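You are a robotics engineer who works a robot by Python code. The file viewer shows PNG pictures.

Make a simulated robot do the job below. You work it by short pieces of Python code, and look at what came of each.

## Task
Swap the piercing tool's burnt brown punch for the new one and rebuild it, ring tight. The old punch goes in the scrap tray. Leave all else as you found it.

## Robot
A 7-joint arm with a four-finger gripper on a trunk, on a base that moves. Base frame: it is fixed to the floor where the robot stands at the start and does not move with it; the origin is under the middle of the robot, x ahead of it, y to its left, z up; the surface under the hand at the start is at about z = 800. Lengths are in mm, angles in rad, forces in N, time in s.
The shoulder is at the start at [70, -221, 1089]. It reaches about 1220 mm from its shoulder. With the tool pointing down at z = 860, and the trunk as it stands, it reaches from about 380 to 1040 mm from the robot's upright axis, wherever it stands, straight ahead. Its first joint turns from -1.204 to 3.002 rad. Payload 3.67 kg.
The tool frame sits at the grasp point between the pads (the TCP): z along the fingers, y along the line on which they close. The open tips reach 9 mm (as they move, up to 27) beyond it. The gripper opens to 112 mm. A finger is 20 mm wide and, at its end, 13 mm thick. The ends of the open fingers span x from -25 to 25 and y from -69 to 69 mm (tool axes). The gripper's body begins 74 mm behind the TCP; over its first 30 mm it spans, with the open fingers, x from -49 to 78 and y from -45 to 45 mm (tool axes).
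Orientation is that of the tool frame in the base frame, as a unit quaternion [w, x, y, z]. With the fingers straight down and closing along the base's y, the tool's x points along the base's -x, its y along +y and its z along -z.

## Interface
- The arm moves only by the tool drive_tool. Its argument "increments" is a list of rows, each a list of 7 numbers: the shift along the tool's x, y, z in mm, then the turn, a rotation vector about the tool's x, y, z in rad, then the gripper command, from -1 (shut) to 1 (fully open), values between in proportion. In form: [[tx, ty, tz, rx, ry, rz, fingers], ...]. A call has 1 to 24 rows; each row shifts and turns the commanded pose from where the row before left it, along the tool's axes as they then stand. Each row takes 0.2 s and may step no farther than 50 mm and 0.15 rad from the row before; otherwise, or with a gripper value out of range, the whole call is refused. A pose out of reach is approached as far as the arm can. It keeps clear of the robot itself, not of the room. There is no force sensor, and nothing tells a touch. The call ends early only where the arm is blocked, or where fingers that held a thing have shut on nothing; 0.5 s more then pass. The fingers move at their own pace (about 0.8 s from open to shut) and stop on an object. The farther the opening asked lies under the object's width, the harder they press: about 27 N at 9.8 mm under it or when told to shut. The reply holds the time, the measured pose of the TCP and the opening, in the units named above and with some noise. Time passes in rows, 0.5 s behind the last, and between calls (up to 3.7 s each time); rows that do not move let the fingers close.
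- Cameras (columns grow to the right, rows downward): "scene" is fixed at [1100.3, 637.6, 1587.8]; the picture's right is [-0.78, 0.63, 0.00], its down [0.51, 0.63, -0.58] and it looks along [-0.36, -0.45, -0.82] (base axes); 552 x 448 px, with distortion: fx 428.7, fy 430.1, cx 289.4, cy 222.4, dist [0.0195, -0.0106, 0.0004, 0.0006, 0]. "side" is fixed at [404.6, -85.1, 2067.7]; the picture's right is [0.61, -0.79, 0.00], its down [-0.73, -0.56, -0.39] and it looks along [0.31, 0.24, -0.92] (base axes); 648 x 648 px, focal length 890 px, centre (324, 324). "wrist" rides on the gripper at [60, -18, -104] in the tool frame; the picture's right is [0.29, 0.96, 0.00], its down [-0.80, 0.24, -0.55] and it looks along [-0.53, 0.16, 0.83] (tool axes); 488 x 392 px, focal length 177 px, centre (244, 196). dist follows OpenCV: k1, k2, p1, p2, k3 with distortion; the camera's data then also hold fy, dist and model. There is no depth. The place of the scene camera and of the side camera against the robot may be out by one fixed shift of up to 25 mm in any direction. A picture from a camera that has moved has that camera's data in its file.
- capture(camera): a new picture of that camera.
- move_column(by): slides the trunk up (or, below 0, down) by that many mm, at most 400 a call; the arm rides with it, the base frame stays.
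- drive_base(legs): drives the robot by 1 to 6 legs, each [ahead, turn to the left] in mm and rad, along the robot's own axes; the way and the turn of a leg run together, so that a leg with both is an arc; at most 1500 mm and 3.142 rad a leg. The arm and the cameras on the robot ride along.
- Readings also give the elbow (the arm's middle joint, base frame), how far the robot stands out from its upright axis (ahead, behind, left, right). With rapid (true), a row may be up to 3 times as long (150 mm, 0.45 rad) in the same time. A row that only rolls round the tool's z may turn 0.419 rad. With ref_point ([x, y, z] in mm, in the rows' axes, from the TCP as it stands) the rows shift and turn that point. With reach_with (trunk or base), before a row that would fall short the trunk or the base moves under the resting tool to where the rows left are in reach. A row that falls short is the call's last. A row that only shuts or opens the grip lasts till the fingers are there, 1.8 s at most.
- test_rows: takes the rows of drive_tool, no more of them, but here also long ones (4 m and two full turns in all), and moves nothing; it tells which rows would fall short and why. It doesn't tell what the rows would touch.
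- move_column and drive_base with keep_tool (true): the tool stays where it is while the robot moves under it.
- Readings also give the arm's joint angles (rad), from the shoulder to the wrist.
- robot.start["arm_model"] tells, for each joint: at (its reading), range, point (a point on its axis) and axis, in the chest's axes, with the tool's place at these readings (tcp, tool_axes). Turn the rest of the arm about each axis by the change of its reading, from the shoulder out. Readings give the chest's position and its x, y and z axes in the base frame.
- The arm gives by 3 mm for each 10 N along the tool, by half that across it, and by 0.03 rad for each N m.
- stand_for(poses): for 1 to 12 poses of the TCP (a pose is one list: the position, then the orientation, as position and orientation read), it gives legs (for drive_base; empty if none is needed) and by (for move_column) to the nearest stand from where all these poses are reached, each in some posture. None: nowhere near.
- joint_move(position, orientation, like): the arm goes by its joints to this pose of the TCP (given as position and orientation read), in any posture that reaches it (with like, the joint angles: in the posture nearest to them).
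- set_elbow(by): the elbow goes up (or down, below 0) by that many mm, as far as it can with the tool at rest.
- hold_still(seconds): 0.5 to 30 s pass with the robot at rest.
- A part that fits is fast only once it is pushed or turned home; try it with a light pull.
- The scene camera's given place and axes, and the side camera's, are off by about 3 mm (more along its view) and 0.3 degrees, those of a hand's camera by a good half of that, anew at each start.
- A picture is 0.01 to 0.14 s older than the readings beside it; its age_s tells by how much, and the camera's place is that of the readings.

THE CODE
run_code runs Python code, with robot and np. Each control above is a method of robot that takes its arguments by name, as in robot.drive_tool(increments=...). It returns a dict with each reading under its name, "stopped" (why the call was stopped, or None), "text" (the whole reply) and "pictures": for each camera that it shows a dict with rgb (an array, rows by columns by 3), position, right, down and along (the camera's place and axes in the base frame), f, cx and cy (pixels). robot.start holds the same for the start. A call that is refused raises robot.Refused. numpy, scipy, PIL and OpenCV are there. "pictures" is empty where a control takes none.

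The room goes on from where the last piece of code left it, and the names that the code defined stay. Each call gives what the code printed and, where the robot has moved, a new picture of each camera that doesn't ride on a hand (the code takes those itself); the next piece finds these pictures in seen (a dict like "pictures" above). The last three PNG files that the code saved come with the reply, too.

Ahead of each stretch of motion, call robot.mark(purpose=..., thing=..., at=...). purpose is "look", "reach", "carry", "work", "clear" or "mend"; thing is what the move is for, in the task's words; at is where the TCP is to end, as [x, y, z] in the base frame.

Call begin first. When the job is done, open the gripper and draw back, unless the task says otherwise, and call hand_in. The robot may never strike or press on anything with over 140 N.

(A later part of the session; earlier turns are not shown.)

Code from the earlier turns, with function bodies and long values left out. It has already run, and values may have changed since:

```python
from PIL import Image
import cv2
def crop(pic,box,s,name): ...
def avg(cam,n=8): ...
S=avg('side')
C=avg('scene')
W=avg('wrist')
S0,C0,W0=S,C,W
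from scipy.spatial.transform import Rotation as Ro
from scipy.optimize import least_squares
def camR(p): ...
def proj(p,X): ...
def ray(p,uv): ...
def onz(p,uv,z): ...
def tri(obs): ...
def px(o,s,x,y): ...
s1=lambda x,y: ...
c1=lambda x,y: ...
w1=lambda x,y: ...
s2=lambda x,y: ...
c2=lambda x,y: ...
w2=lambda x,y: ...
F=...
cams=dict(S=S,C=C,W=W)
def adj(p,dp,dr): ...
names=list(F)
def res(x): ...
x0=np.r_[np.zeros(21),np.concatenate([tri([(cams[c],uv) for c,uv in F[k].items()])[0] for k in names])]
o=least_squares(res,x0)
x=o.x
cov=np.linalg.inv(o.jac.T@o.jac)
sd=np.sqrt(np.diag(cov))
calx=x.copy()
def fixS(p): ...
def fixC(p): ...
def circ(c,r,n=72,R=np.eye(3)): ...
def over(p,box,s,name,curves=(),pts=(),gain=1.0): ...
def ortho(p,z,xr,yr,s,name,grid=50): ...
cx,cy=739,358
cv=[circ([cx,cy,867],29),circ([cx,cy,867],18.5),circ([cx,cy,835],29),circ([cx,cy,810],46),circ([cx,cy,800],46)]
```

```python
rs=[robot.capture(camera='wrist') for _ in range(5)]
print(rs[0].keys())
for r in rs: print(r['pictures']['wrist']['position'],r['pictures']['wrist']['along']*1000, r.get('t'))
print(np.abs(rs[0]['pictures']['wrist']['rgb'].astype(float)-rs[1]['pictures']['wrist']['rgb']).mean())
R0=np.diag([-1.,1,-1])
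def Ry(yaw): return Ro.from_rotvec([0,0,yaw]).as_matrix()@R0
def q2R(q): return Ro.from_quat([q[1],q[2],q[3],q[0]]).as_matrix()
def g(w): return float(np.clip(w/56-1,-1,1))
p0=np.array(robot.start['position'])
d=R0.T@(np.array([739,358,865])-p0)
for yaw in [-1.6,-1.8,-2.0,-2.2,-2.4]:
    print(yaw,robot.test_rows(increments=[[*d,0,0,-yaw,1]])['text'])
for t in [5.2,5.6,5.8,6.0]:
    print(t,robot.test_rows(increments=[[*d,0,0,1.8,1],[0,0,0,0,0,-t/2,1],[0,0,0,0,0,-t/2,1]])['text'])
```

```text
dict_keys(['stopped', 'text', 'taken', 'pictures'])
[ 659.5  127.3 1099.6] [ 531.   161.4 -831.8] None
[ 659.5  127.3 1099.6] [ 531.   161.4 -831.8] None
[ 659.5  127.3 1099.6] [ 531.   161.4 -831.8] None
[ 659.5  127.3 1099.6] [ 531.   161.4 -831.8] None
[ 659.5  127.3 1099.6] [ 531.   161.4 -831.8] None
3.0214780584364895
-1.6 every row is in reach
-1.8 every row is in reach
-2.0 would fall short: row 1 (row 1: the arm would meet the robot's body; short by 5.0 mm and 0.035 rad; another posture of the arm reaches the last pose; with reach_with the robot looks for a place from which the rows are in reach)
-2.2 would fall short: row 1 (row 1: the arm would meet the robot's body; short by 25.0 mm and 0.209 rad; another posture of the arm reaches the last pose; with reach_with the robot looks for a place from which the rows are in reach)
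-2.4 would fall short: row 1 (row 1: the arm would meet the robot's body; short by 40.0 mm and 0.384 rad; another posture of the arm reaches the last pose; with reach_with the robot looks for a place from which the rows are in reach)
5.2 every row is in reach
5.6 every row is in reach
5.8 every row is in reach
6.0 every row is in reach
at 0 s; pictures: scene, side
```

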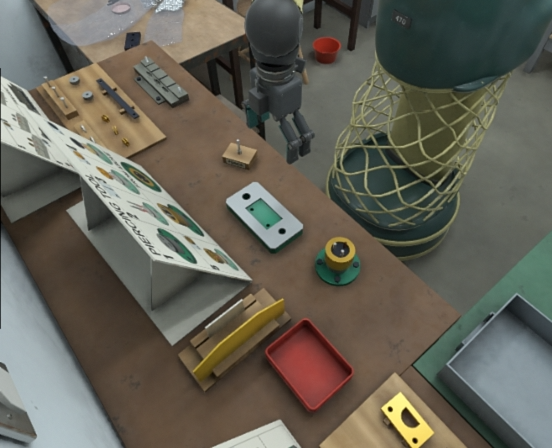

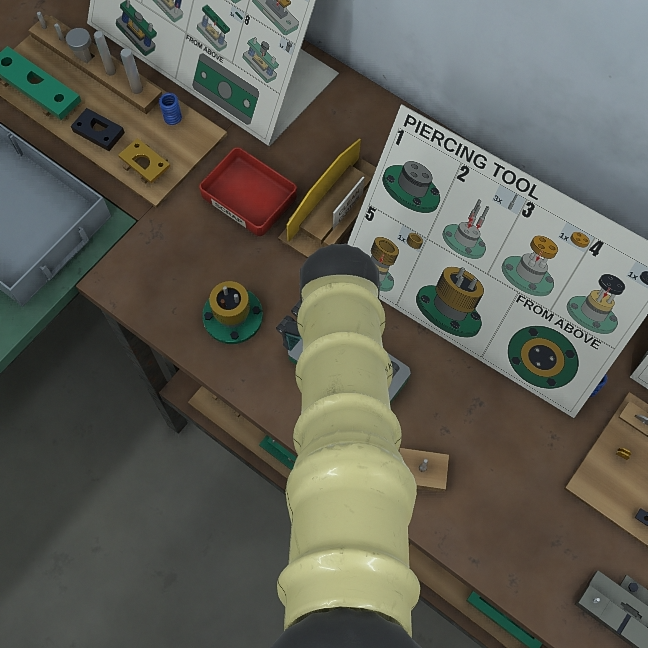

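```python
for P_ in [(700,530,830),(790,520,830),(690,450,830),(800,440,830),(912,470,860),(912,470,940),(718,-11,880),(670,270,830),(830,290,830)]:
    d=R0.T@(np.array(P_)-p0)
    print(P_,robot.test_rows(increments=[[*d,0,0,0,1]])['text'])
print(robot.stand_for(poses=[[739,358,865,0,0,1,0],[700,530,830,0,0,1,0],[912,470,860,0,0,1,0],[718,-11,880,0,0,1,0]]))
```

```text
(700, 530, 830) would fall short: row 1 (row 1: joint 2 at its end (1 is at the shoulder); short by 70.0 mm and 0.0 rad; no clear posture reaches the last pose from here; it does with the tool turned by [0.524, 0.0, 0.0] rad about the base axes; with reach_with the robot looks for a place from which the rows are in reach)
(790, 520, 830) would fall short: row 1 (row 1: the arm would meet the robot's body; short by 104.0 mm and 0.0 rad; no clear posture reaches the last pose from here; with reach_with the robot looks for a place from which the rows are in reach)
(690, 450, 830) every row is in reach
(800, 440, 830) would fall short: row 1 (row 1: joint 2 at its end (1 is at the shoulder); short by 24.0 mm and 0.0 rad; no clear posture reaches the last pose from here; it does with the base 100.0 mm ahead and 0.0 to the left; it does with the tool turned by [0.524, 0.0, 0.0] rad about the base axes; with reach_with the robot looks for a place from which the rows are in reach)
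(912, 470, 860) would fall short: row 1 (row 1: joint 2 at its end (1 is at the shoulder); short by 122.0 mm and 0.0 rad; no clear posture reaches the last pose from here; with reach_with the robot looks for a place from which the rows are in reach)
(912, 470, 940) would fall short: row 1 (row 1: joint 2 at its end (1 is at the shoulder); short by 119.0 mm and 0.0 rad; no clear posture reaches the last pose from here; with reach_with the robot looks for a place from which the rows are in reach)
(718, -11, 880) every row is in reach
(670, 270, 830) every row is in reach
(830, 290, 830) every row is in reach
{'stopped': None, 'text': 'legs: [[0.0, 1.107], [335.4, 0.0], [0.0, -1.107]]\nby: -100.0', 'legs': [[0.0, 1.107], [335.4, 0.0], [0.0, -1.107]], 'by': -100.0, 'pictures': {}}
at 0 s; pictures: scene, side
```

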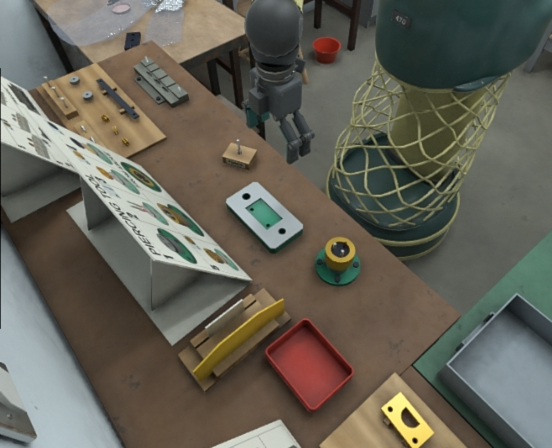

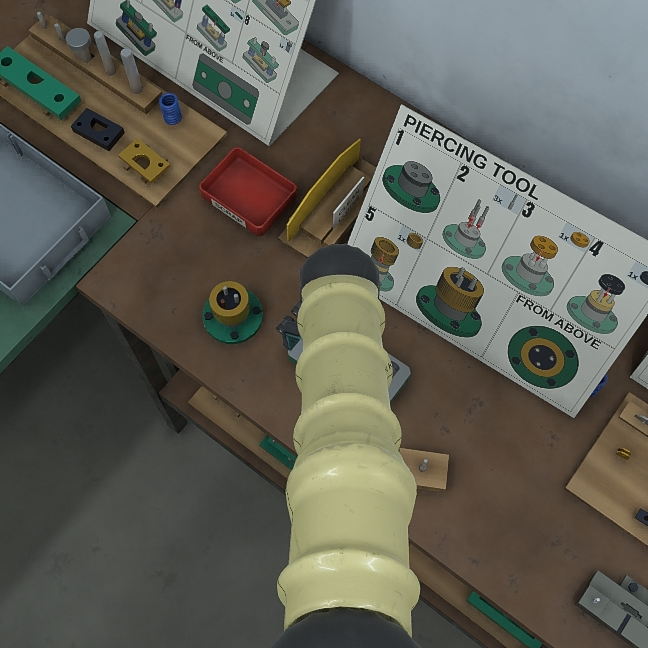

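```python
def after(leg,P_):
    L,a=leg; o=np.array([L*np.sin(a)/a,L*(1-np.cos(a))/a,0])
    return Ro.from_rotvec([0,0,-a]).apply(np.array(P_)-o)
leg=(115,.34)
for P_ in [(739,358,865),(700,530,825),(790,520,825),(690,450,825),(800,440,825),(912,470,850),(912,470,940),(718,-11,870)]:
    q=after(leg,P_); d=R0.T@(q-p0)
    print(P_,q,robot.test_rows(increments=[[*d,0,0,0,1]])['text'])
```

```text
(739, 358, 865) [703.29 110.42 865.  ] every row is in reach
(700, 530, 825) [723.88 285.58 825.  ] every row is in reach
(790, 520, 825) [805.39 246.14 825.  ] every row is in reach
(690, 450, 825) [687.77 213.5  825.  ] every row is in reach
(800, 440, 825) [788.14 167.38 825.  ] every row is in reach
(912, 470, 850) [903.73 158.32 850.  ] every row is in reach
(912, 470, 940) [903.73 158.32 940.  ] every row is in reach
(718, -11, 870) [ 560.43 -230.45  870.  ] every row is in reach
at 0 s; pictures: scene, side
```

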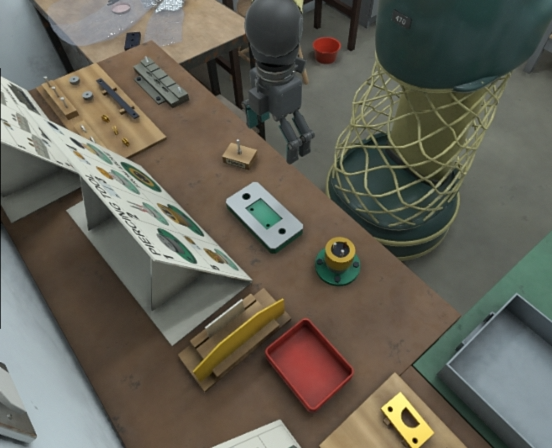

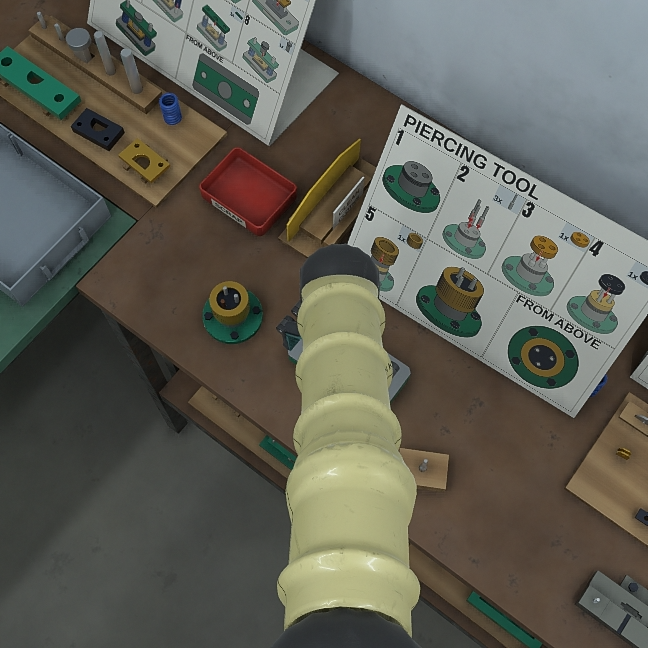

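```python
robot.mark(purpose='reach',thing='ring of the piercing tool',at=[743,397,996])
r=robot.drive_base(legs=[[115,.34]]); print(r['text'])
W1=avg('wrist'); print({a:b for a,b in W1.items() if a!='rgb'})
over(W1,(0,0,488,392),2.5,'a.png',cv)
over(W1,(170,100,270,200),10,'b.png',cv)
```

```text
t: 1.8
position: [743.4, 397.0, 995.5]
orientation: [-0.001, -0.169, 0.986, 0.0]
width: 111.9
joint angles: [2.503, -0.197, 0.536, 1.58, -0.213, -0.929, 0.672]
elbow: [521.6, 56.8, 1478.1]
trunk travel left (down, up): [-537.0, 303.0]
robot x, y, heading: [115.6, 19.4, 0.336]
stands out: [789.0, 280.0, 300.0, 300.0]
chest position: [114.7, 19.2, 1088.9]
chest axes: [[0.9427, 0.3336, -0.0004], [-0.3336, 0.9427, -0.0002], [0.0003, 0.0003, 1.0]]
{'position': array([ 693.2,  360.3, 1098.8]), 'right': array([-0.59,  0.81,  0.  ]), 'down': array([0.67, 0.49, 0.55]), 'along': array([ 0.45,  0.33, -0.83]), 'f': 176.7, 'cx': 244.0, 'cy': 196.0, 'age_s': 0.112}
at 2 s; pictures: scene, side, a.png, b.png
```

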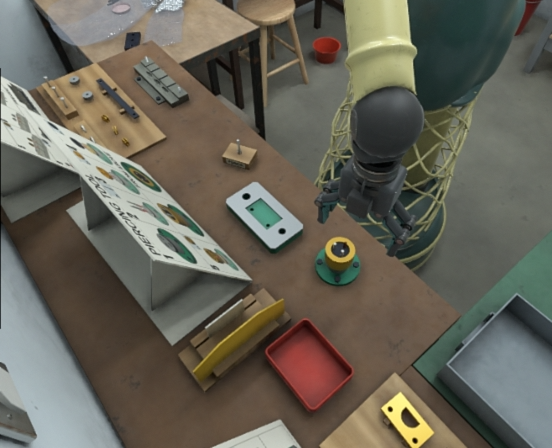

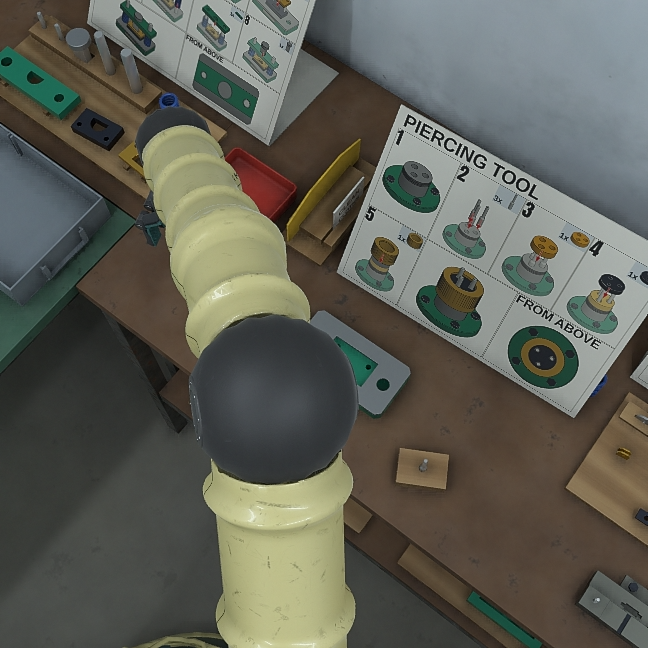

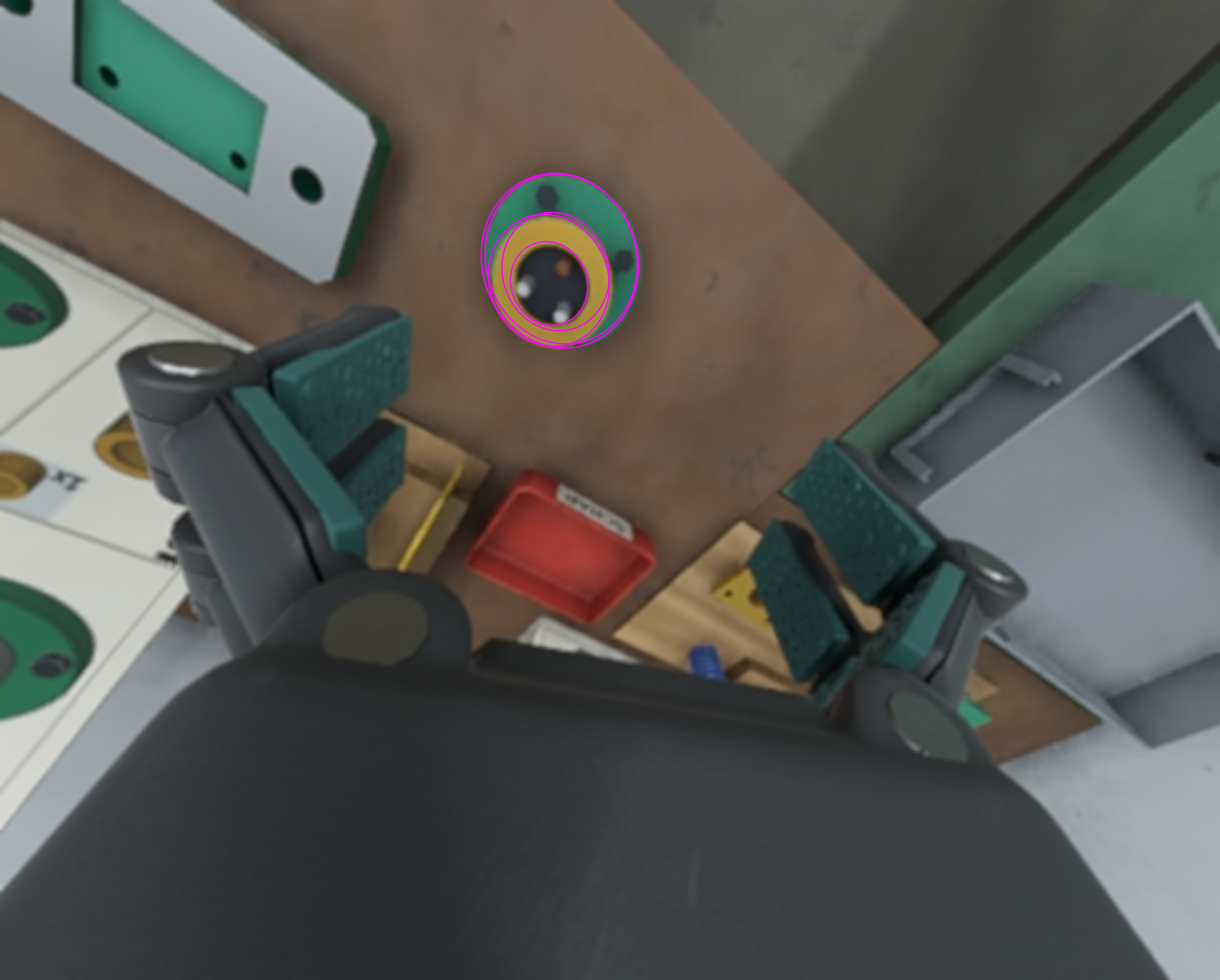

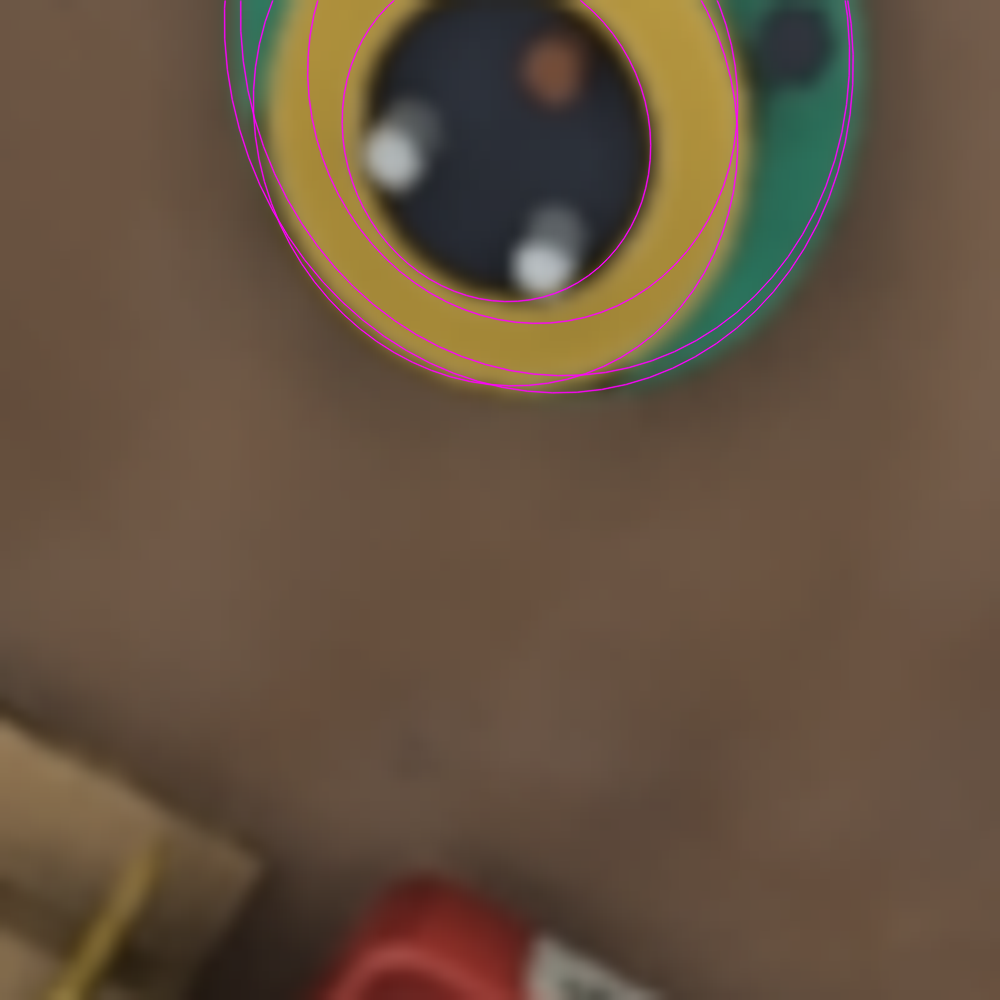

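```python
cmd=dict(p=np.array([743.4,397.0,995.5]),R=Ry(0.340),yaw=0.340,g=1.0)
LOG=[]
def mkrows(wps,st):
    rows=[]; st=dict(st)
    for w in wps:
        p1=np.array(w.get('p',st['p']),float); y1=w.get('yaw',st['yaw']); g1=g(w['w']) if 'w' in w else st['g']
        t0=np.array(st.get('tilt',[0,0,0.])); t1=np.array(w.get('tilt',t0),float)
        pa,ya,ga=st['p'].copy(),st['yaw'],st['g']
        n=w.get('n') or max(1,int(np.ceil(np.linalg.norm(p1-pa)/w.get('v',40)-1e-6)),int(np.ceil(np.hypot(y1-ya,np.linalg.norm(t1-t0))/w.get('om',.145)-1e-6)))
        for i in range(1,n+1):
            f=i/n; p=pa+(p1-pa)*f; y=ya+(y1-ya)*f; t=t0+(t1-t0)*f; R=Ro.from_rotvec(t).as_matrix()@Ry(y)
            gg=ga+(g1-ga)*f if w.get('ramp') else g1
            rows.append([float(a) for a in np.round([*(st['R'].T@(p-st['p'])),*Ro.from_matrix(st['R'].T@R).as_rotvec(),gg],7)])
            st=dict(p=p,R=R,yaw=y,g=gg,tilt=t)
    return rows,st
def report(r):
    p=np.array(r['position']); R=q2R(r['orientation'])
    e=Ro.from_matrix(R@cmd['R'].T).as_rotvec()
    print('t',r['t'],'stop',r['stopped'],'pos',p,'err',p-cmd['p'],'roterr(mrad)',e*1000,'yaw cmd %.3f'%cmd['yaw'],'w',r['width'],'q',r['joint angles'],'chest z',r['chest position'][2])
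    LOG.append((dict(cmd),r))
def go(*wps,**kw):
    global cmd,last
    rows,st=mkrows(wps,cmd); assert len(rows)<=24,len(rows)
    last=robot.drive_tool(increments=rows,**kw); cmd=st; report(last)
    if last['stopped']: print(last['text']); raise RuntimeError('stopped')
    return last
def test(*wps):
    rows,st=mkrows(wps,cmd); print(len(rows),robot.test_rows(increments=rows)['text'])
robot.mark(purpose='reach',thing='ring',at=[738.5,359.5,865])
go(dict(p=[738.5,359.5,905],yaw=-1.65,w=84))
print(last['text'],last['pictures'].keys())
W2=avg('wrist')
over(W2,(0,0,488,392),2.5,'a.png',cv)
C2=avg('scene')
over(fixC(C2),(290,170,400,290),9,'b.png')
```

```text
t 5.0 stop None pos [739.5 356.5 905. ] err [ 1. -3.  0.] roterr(mrad) [-1.25  4.3   4.22] yaw cmd -1.650 w 83.9 q [2.463, -0.246, 0.435, 1.7, -0.136, -0.738, 2.576] chest z 1088.6
t: 5.0
position: [739.5, 356.5, 905.0]
orientation: [-0.001, 0.733, 0.68, -0.002]
width: 83.9
joint angles: [2.463, -0.246, 0.435, 1.7, -0.136, -0.738, 2.576]
elbow: [524.7, 81.9, 1455.7]
joints allow a turn about the tool's z of: [0.0, -6.283]
trunk travel left (down, up): [-537.0, 303.0]
robot x, y, heading: [115.1, 19.2, 0.336]
stands out: [773.0, 280.0, 300.0, 303.0]
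chest position: [113.2, 18.8, 1088.6]
chest axes: [[0.9428, 0.3333, 0.0], [-0.3333, 0.9428, 0.0], [0.0001, 0.0, 1.0]] dict_keys([])
at 5 s; pictures: scene, side, a.png, b.png
```

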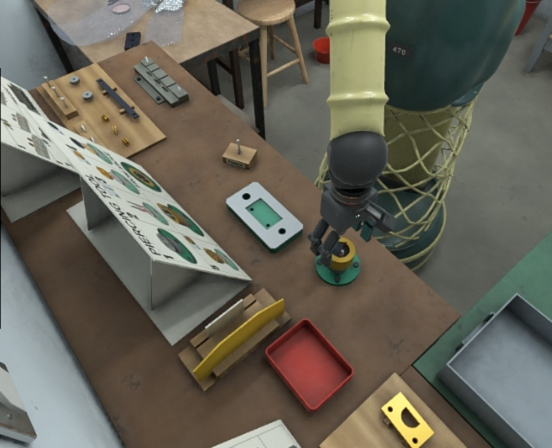

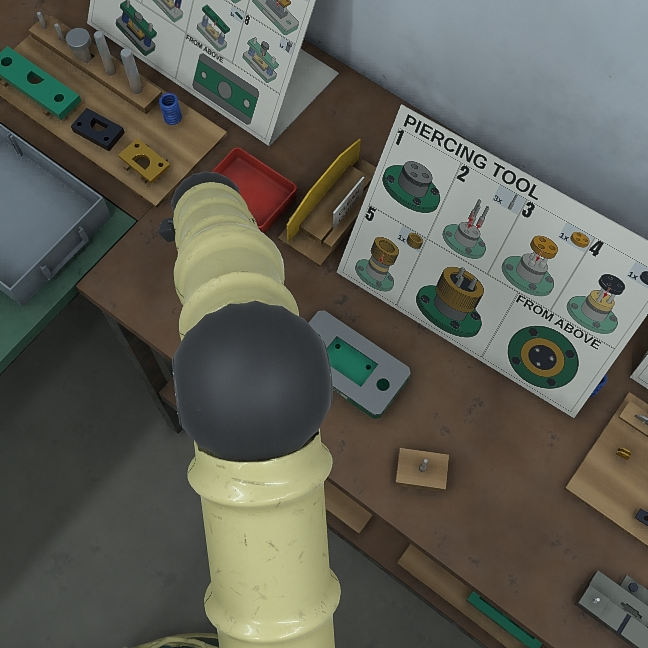

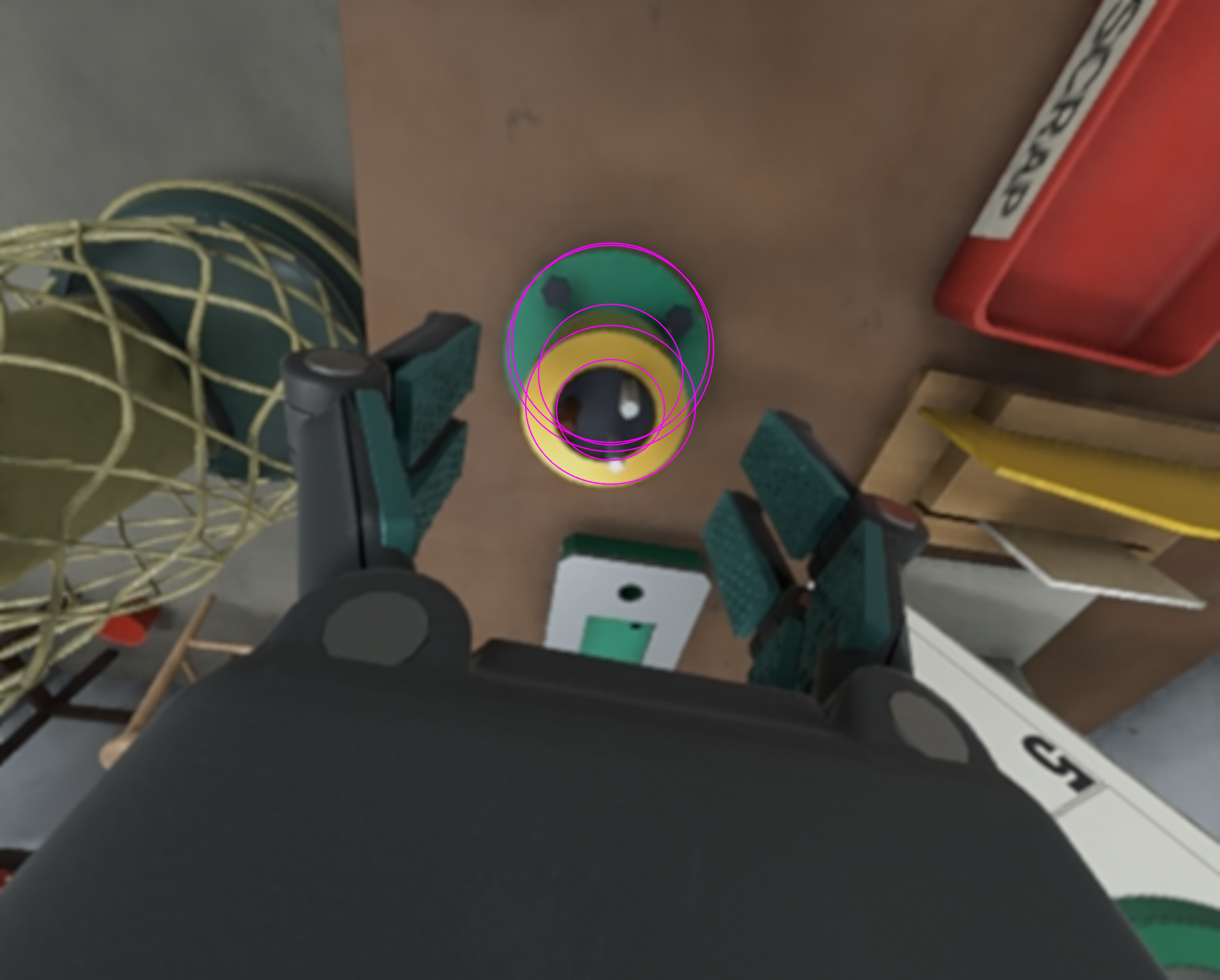

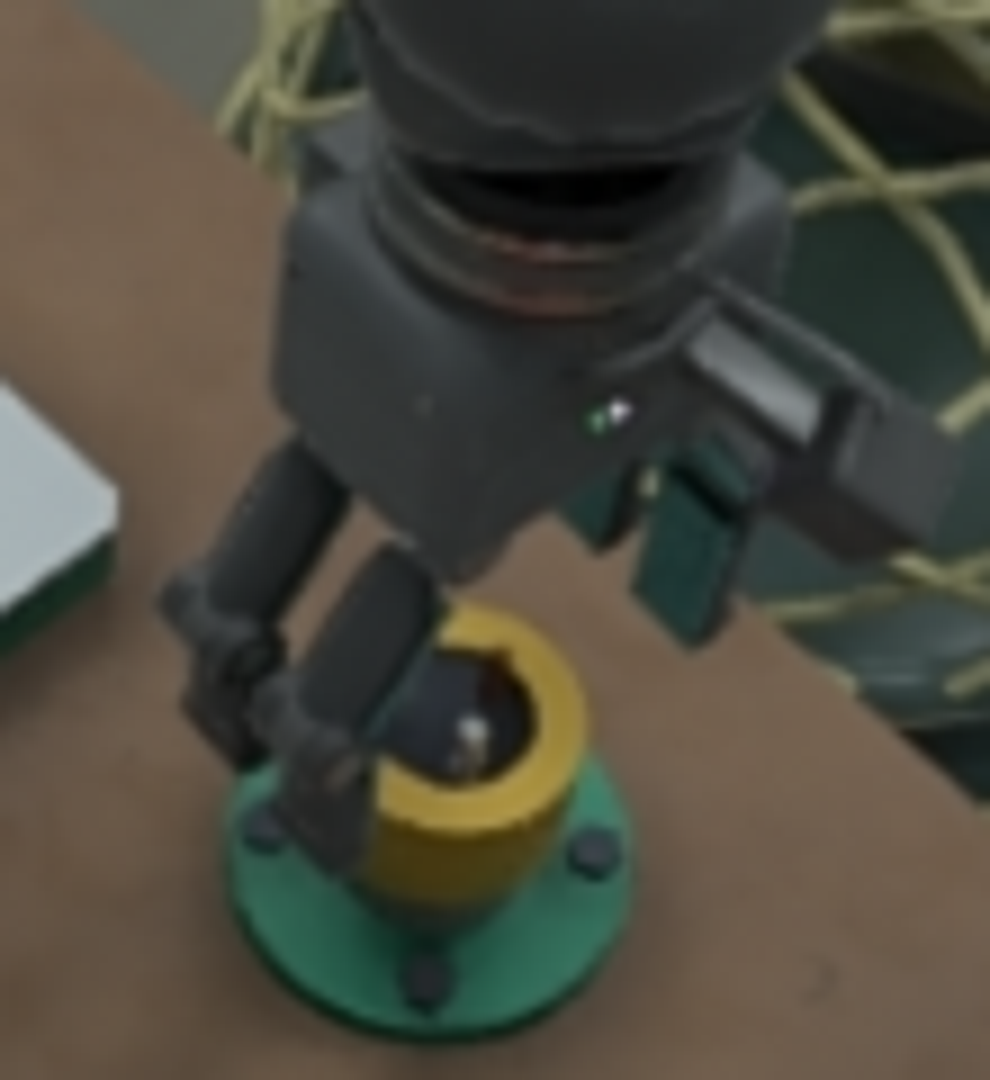

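```python
for rr,ww in [(robot.start,W0),(r,W1),(last,W2)]:
    R=q2R(rr['orientation']); print(R.T@(ww['position']-rr['position']), (R.T@camR(ww)).T.ravel()*1000)
W3=avg('wrist'); print(W2['position'],W3['position'],W2['along']*1000,W3['along']*1000)
print(np.abs(W3['rgb'].astype(float)-W2['rgb']).mean())
crop(W3,(190,90,300,205),9,'a.png')
crop(W1,(180,60,270,150),11,'b.png')
```

```text
[  59.99  -18.7  -103.72] [ 288.49  957.48   -2.19 -797.82  239.11 -553.46 -529.4   161.41  832.88]
[  59.76  -17.85 -103.19] [ 289.    957.33   -0.51 -796.79  240.24 -554.44 -530.66  160.64  832.22]
[  60.65  -18.64 -102.92] [ 286.91  957.96   -2.06 -798.63  238.   -552.76 -529.03  160.24  833.34]
[ 725.9  418.5 1007.9] [ 725.9  418.5 1007.9] [ 116.6 -540.6 -833.2] [ 116.6 -540.6 -833.2]
0.6661874790899966
at 5 s; pictures: a.png, b.png
```

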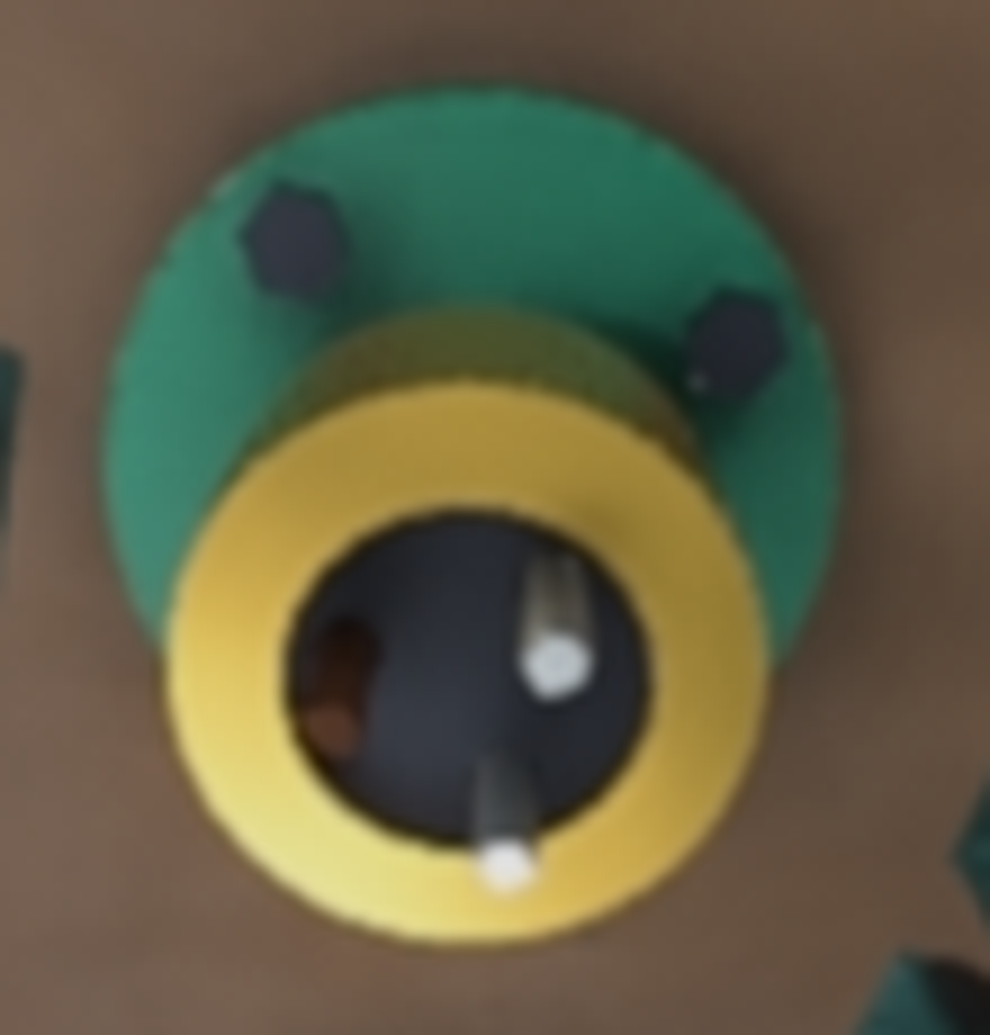

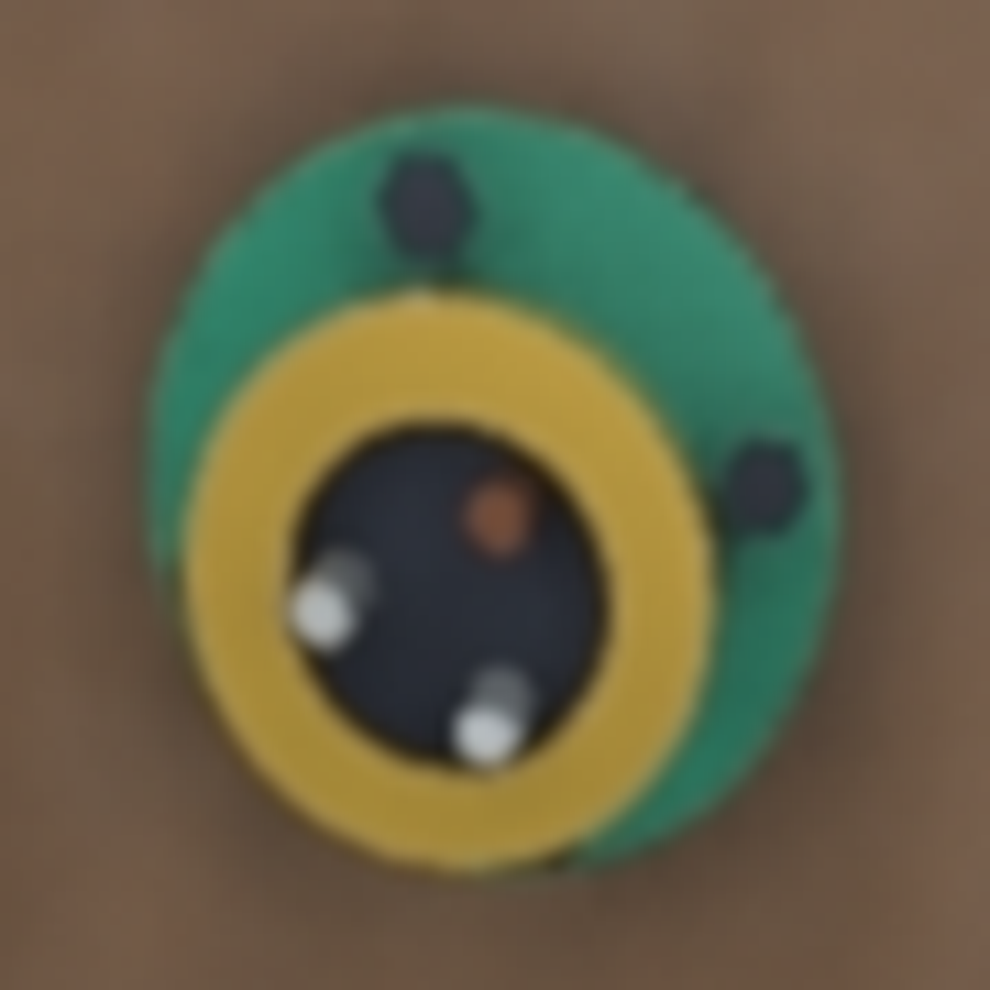

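```python
from scipy.ndimage import map_coordinates, gaussian_filter1d
def edges(p,c,rad,n=60,span=3.0,minG=6,R=np.eye(3),ang=None):
    t=np.linspace(0,2*np.pi,n,endpoint=False) if ang is None else np.linspace(*ang,n)
    X=lambda t:np.array(c)+np.c_[rad*np.cos(t),rad*np.sin(t),0*t]@R.T
    uv=proj(p,X(t)); tg=proj(p,X(t+.01))-uv; tg/=np.linalg.norm(tg,axis=1)[:,None]; nr=np.c_[tg[:,1],-tg[:,0]]
    s=np.arange(-span-1,span+1.01,.1); out=[]
    im=p['rgb'].astype(float)
    Q=uv[:,None,:]+s[None,:,None]*nr[:,None,:]-.5
    V=np.stack([map_coordinates(im[...,k],[Q[...,1],Q[...,0]],order=3) for k in range(3)],-1)
    G=np.linalg.norm(gaussian_filter1d(V,4,axis=1,order=1),axis=2)*10
    for i in range(len(t)):
        j=10+np.argmax(G[i,10:-10])
        if G[i,j]>minG and 10<j<len(s)-11: out.append(uv[i]+s[j]*nr[i])
    return np.array(out)
def rays(p,uvs):
    if 'dist' in p: return np.array([ray(p,u) for u in uvs])
    uvs=np.asarray(uvs); return np.c_[(uvs[:,0]-p['cx'])/p['f'],(uvs[:,1]-p['cy'])/p['f'],np.ones(len(uvs))]@camR(p).T
def cres(p,uvs,c,rad):
    d=rays(p,uvs); X=p['position']+d*((c[2]-p['position'][2])/d[:,2])[:,None]
    return (np.linalg.norm(X[:,:2]-c[:2],axis=1)-rad)*p['f']/np.linalg.norm(p['position']-c)
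def fitc(p,c,rad,freeR=True,**kw):
    c=np.array(c,float)
    for it in range(3):
        e=edges(p,c,rad,**kw)
        o=least_squares(lambda x:cres(p,e,np.r_[x[:2],c[2]],x[2] if freeR else rad),[*c[:2],rad],loss='cauchy',f_scale=.3)
        c[:2]=o.x[:2]; rad=o.x[2] if freeR else rad; kw['span']=1.5
    ok=np.abs(o.fun)<.5
    return c,rad,e[ok]
def wadj(p,m):
    R=camR(p); return adj(p,R@m[:3],R@m[3:6])
w3=lambda x,y:px((190,90),9,x,y); w4=lambda x,y:px((180,60),11,x,y)
F['pA'].update(W1=w4(487,735),W2=w3(556,665)); F['pB'].update(W1=w4(323,614),W2=w3(506,866)); F['pBrown'].update(W1=w4(499,518),W2=w3(331,731))
F['bolt1'].update(W1=w4(426,206)); F['bolt2'].update(W1=w4(765,488),W2=w3(294,243)); F['bolt4']=dict(W2=w3(738,346),C=c1(455,752))
F.pop('ring',None)
raw=dict(S=S0,C=C0,W=W0,W1=W1,W2=W3)
E={}
for k,p in raw.items():
    q=fixS(p) if k=='S' else fixC(p) if k=='C' else p
    for nm,rad in (('o',28.7),('i',18.2)):
        c,rr,e=fitc(q,[738.5,358,867],rad); E[k,nm]=e; print(k,nm,c,round(rr,2),len(e))
def BA():
    global calx,mount,PT,ringc
    names=list(F)
    def cs_(x):
        sh=x[:3]
        return {k:(adj(p,sh+x[3:6],x[6:9]) if k[0]=='S' else adj(p,sh+x[9:12],x[12:15]) if k[0]=='C' else wadj(p,x[15:21])) for k,p in raw.items()}
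    def res(x):
        cs=cs_(x)
        r=[x[:3]/14,x[3:6]/2.5,x[6:9]/.004,x[9:12]/2.5,x[12:15]/.004,x[15:18]/1.5,x[18:21]/.003]
        for i,k in enumerate(names):
            X=x[26+3*i:29+3*i]
            for c,uv in F[k].items(): r.append((proj(cs[c],X)[0]-uv)/.3)
        for (k,nm),e in E.items(): r.append(cres(cs[k],e,x[21:24],x[24] if nm=='o' else x[25])/.7)
        return np.concatenate(r)
    x0=np.r_[calx[:21],738.5,358,867,28.7,18.2]; cs=cs_(x0)
    x0=np.r_[x0,np.concatenate([tri([(cs[c],uv) for c,uv in F[k].items()])[0] for k in names])]
    o=least_squares(res,x0,x_scale='jac'); x=o.x; sd=np.sqrt(np.diag(np.linalg.inv(o.jac.T@o.jac)))
    print('cost',o.cost,len(o.fun),'shift',x[:3],'mount',x[15:18],x[18:21]*1e3,sd[15:18],sd[18:21]*1e3); print('ring',x[21:26],sd[21:26])
    PT={k:x[26+3*i:29+3*i] for i,k in enumerate(names)}
    for i,k in enumerate(names): print(k,PT[k],sd[26+3*i:29+3*i])
    calx=x.copy(); mount=x[15:21]; ringc=x[21:24]
BA()
def fixW(p): return wadj(p,mount)
```

```text
S o [739.01 358.   867.  ] 28.59 60
S i [738.97 357.93 867.  ] 17.95 57
C o [738.94 357.92 867.  ] 28.7 60
C i [738.89 357.88 867.  ] 17.97 54
W o [739.82 357.93 867.  ] 29.0 49
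W i [739.51 358.11 867.  ] 17.47 53
W1 o [738.73 359.53 867.  ] 28.8 60
W1 i [738.81 359.48 867.  ] 17.56 52
W2 o [737.38 356.16 867.  ] 28.62 60
W2 i [737.4  356.31 867.  ] 17.7 59
cost 34.75847805108379 665 shift [-10.56  -4.23 -10.7 ] mount [ 0.08 -2.06 -1.52] [-0.86  0.56 -1.33] [0.34 0.89 1.26] [2.24 1.57 0.9 ]
ring [737.07 358.26 866.37  28.81  17.81] [0.12 0.17 1.55 0.08 0.06]
new [716.68 -11.79 865.97] [0.43 0.89 2.04]
b1 [721.03  30.89 823.48] [0.48 0.73 2.17]
b2 [756.04 -29.98 824.03] [0.58 0.95 2.14]
b3 [712.4  -54.42 824.76] [0.46 1.06 2.12]
b4 [677.16   6.88 824.48] [0.41 1.06 2.55]
pA [742.91 368.46 880.2 ] [0.2  0.23 1.58]
pB [743.15 347.95 880.04] [0.2  0.25 1.57]
pBrown [724.96 357.58 878.63] [0.19 0.24 1.58]
bolt1 [711.32 331.86 813.2 ] [0.33 0.4  1.71]
bolt2 [710.69 384.2  813.89] [0.23 0.22 1.68]
bolt3 [763.4  332.53 814.08] [0.44 0.45 1.83]
bolt4 [762.76 384.83 815.8 ] [0.32 0.37 2.01]
at 5 s; pictures: none, as the robot has not moved
```

```python
camT=np.array([60.1,-18.3,-103.6])
u,s_,vt=np.linalg.svd(np.array([[288.3,957.5,-1],[-797.6,239.4,-553.6],[-529.8,160.5,832.8]]).T/1000); camRT=u@vt
def tcp(p):
    R=camR(p)@camRT.T; return p['position']-R@camT,R
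def yawof(R):
    M=R@R0.T; return np.arctan2(M[1,0]-M[0,1],M[0,0]+M[1,1])
def toolcam(p=None):
    q=dict(W0 if p is None else p); q['position']=camT.copy(); q['right'],q['down'],q['along']=camRT.T; return fixW(q)
def st(p):
    P_,R=tcp(p); print('tcp',P_,'err',P_-cmd['p'],'rot err',Ro.from_matrix(R@cmd['R'].T).as_rotvec()*1e3)
for p in (W0,W1,W2): P_,R=tcp(p); print(P_,yawof(R),R[:,2]*1000)
T=toolcam()
def ony(uv,y):
    d=ray(T,uv); return T['position']+d*(y-T['position'][1])/d[1]
for uv,y in [((411,318),-56),((410,391),-56),((405,427),-56),((404,483),-56),((828,439),56),((793,492),56),((772,521),56),((749,560),56),((480,324),-42),((474,388),-42),((770,410),42),((741,462),42),((724,491),42),((703,530),42),((396,372),-42),((850,499),42)]:
    print(y,ony(np.array(uv)/2.5,y))
```

```text
[719.75 145.72 996.11] 0.00022606280612162357 [    1.53     1.01 -1000.  ]
[743.66 397.59 995.15] 0.34025780122850935 [   -0.8     -0.21 -1000.  ]
[739.19 357.17 904.26] -1.6471992833943991 [  -3.56   -0.06 -999.99]
-56 [ 26.86 -56.     3.07]
-56 [  7.71 -56.     4.98]
-56 [ -1.77 -56.     2.71]
-56 [-21.11 -56.     4.14]
56 [26.01 56.    7.14]
56 [ 7.04 56.    7.54]
56 [-5.44 56.    8.64]
56 [-22.12  56.     7.73]
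-42 [ 28.02 -42.     9.99]
-42 [  9.48 -42.    13.36]
42 [25.65 42.   18.69]
42 [ 6.69 42.   19.27]
42 [-5.65 42.   20.18]
42 [-23.29  42.    20.25]
-42 [ 33.81 -42.   -42.11]
42 [ 27.99  42.   -30.82]
at 5 s; pictures: none, as the robot has not moved
```

```python
P_,R=tcp(W3); off=P_-cmd['p']; print(off)
# re-base my record of the aim on the measured pose
cmd['p']=P_.copy()
AX=np.array([737.1,358.3])
robot.mark(purpose='reach',thing='ring',at=[*AX,864])
go(dict(p=[*AX,864],w=76,n=3))
Wa=avg('wrist',4); st(Wa)
for rad in (28.8,17.8):
    c,rr,e=fitc(fixW(Wa),ringc,rad); print(c,rr,len(e))
over(fixW(Wa),(120,80,380,290),4,'a.png',[circ(ringc,28.8),circ(ringc,17.8)])
```

```text
[ 0.69 -2.33 -0.74]
t 6.1 stop None pos [736.  358.3 862.7] err [-1.1  0.  -1.3] roterr(mrad) [-1.25  4.3   4.22] yaw cmd -1.650 w 75.9 q [2.41, -0.269, 0.419, 1.703, -0.143, -0.679, 2.583] chest z 1088.8
tcp [737.02 358.6  862.75] err [-0.08  0.3  -1.25] rot err [-1.82  4.85  3.76]
[736.36 358.93 866.37] 28.560595937210056 59
[736.33 359.22 866.37] 17.79716571080891 57
at 6 s; pictures: scene, side, a.png
```

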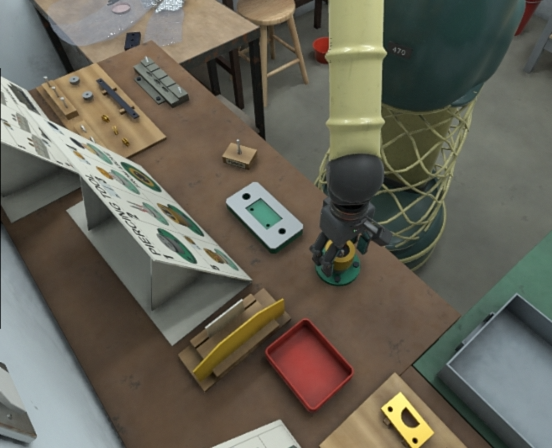

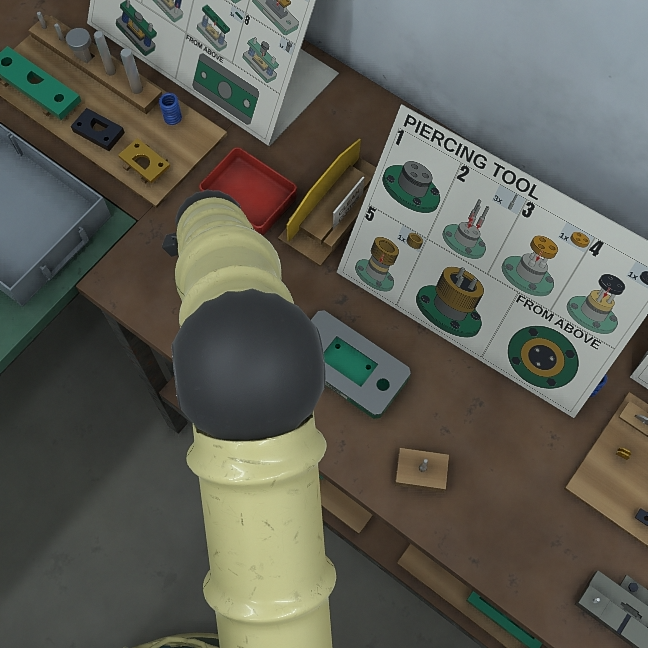

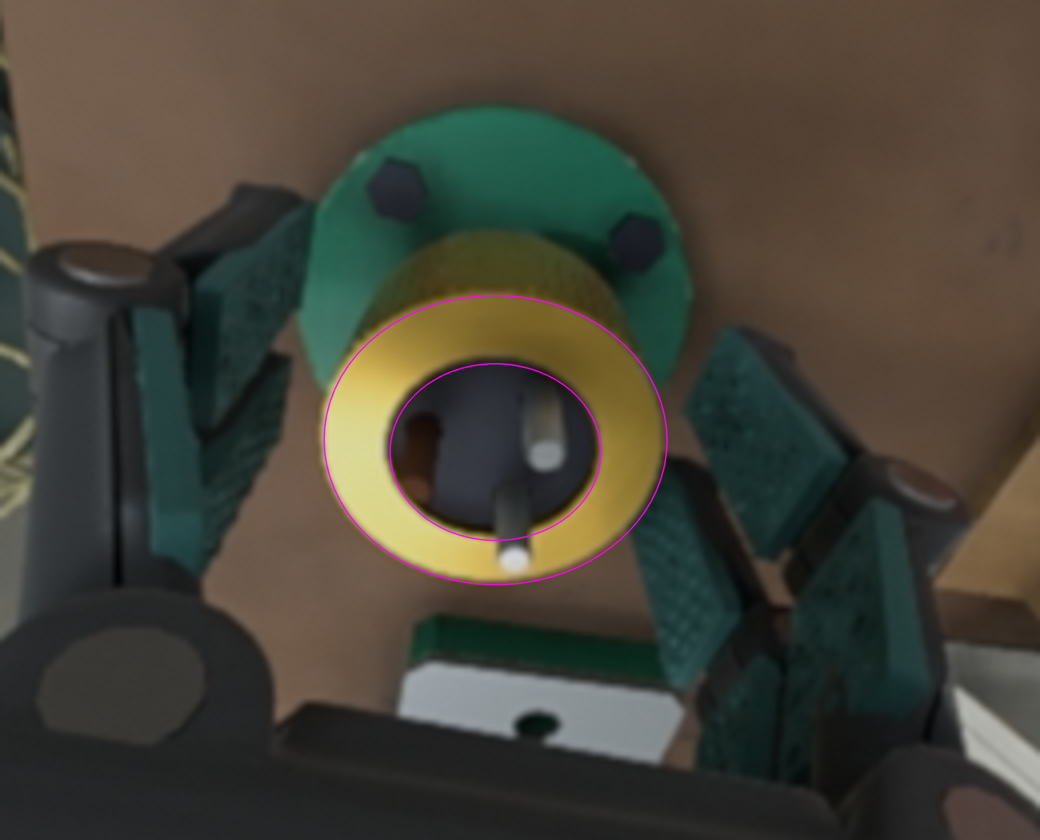

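```python
WA=[Wa]
robot.mark(purpose='work',thing='ring',at=[*AX,865])
go(dict(w=0,n=1))
Wb=avg('wrist',4); st(Wb)
def ringT(p,z0=-3.5,show=True):
    q=toolcam(p); es=[]
    for rad in (28.8,17.8):
        c,rr,e=fitc(q,[0,0,z0],rad,span=4); es.append(e)
    o=least_squares(lambda x:np.r_[cres(q,es[0],x,28.75),cres(q,es[1],x,17.85)],[0,0,z0],loss='cauchy',f_scale=.3)
    P_,R=tcp(p)
    if show: print('ring in tool',o.x,'base',P_+R@o.x)
    return o.x
ringT(Wa);ringT(Wb)
go(dict(yaw=-1.65+.3,om=.15),dict(yaw=-1.65+3.1,om=.35))
Wc=avg('wrist',4); st(Wc); ringT(Wc)
over(fixW(Wb),(120,80,380,290),4,'a.png',[circ(ringc,28.8),circ(ringc,17.8)])
over(fixW(Wc),(120,80,380,290),4,'b.png',[circ(ringc,28.8),circ(ringc,17.8)])
```

```text
t 7.2 stop None pos [737.8 358.7 864. ] err [0.7 0.4 0. ] roterr(mrad) [2.94 2.71 4.22] yaw cmd -1.650 w 54.8 q [2.412, -0.269, 0.419, 1.705, -0.143, -0.677, 2.583] chest z 1090.1
tcp [738.69 359.5  864.65] err [1.59 1.2  0.65] rot err [0.18 2.89 3.28]
ring in tool [ 0.08 -0.58 -3.05] base [736.46 358.74 865.8 ]
ring in tool [ 0.19 -0.88 -2.12] base [737.83 359.75 866.77]
t 9.6 stop None pos [737.9 357.8 865.5] err [ 0.8 -0.5  1.5] roterr(mrad) [-3.16 -5.47 -3.69] yaw cmd 1.450 w 54.2 q [2.098, 0.143, 0.908, 1.707, -1.044, -1.005, 0.122] chest z 1088.5
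tcp [738.96 358.3  865.04] err [1.86 0.   1.04] rot err [-1.1  -8.52 -4.83]
ring in tool [ 0.95 -1.14 -1.86] base [739.95 357.21 866.91]
at 10 s; pictures: scene, side, a.png, b.png
```

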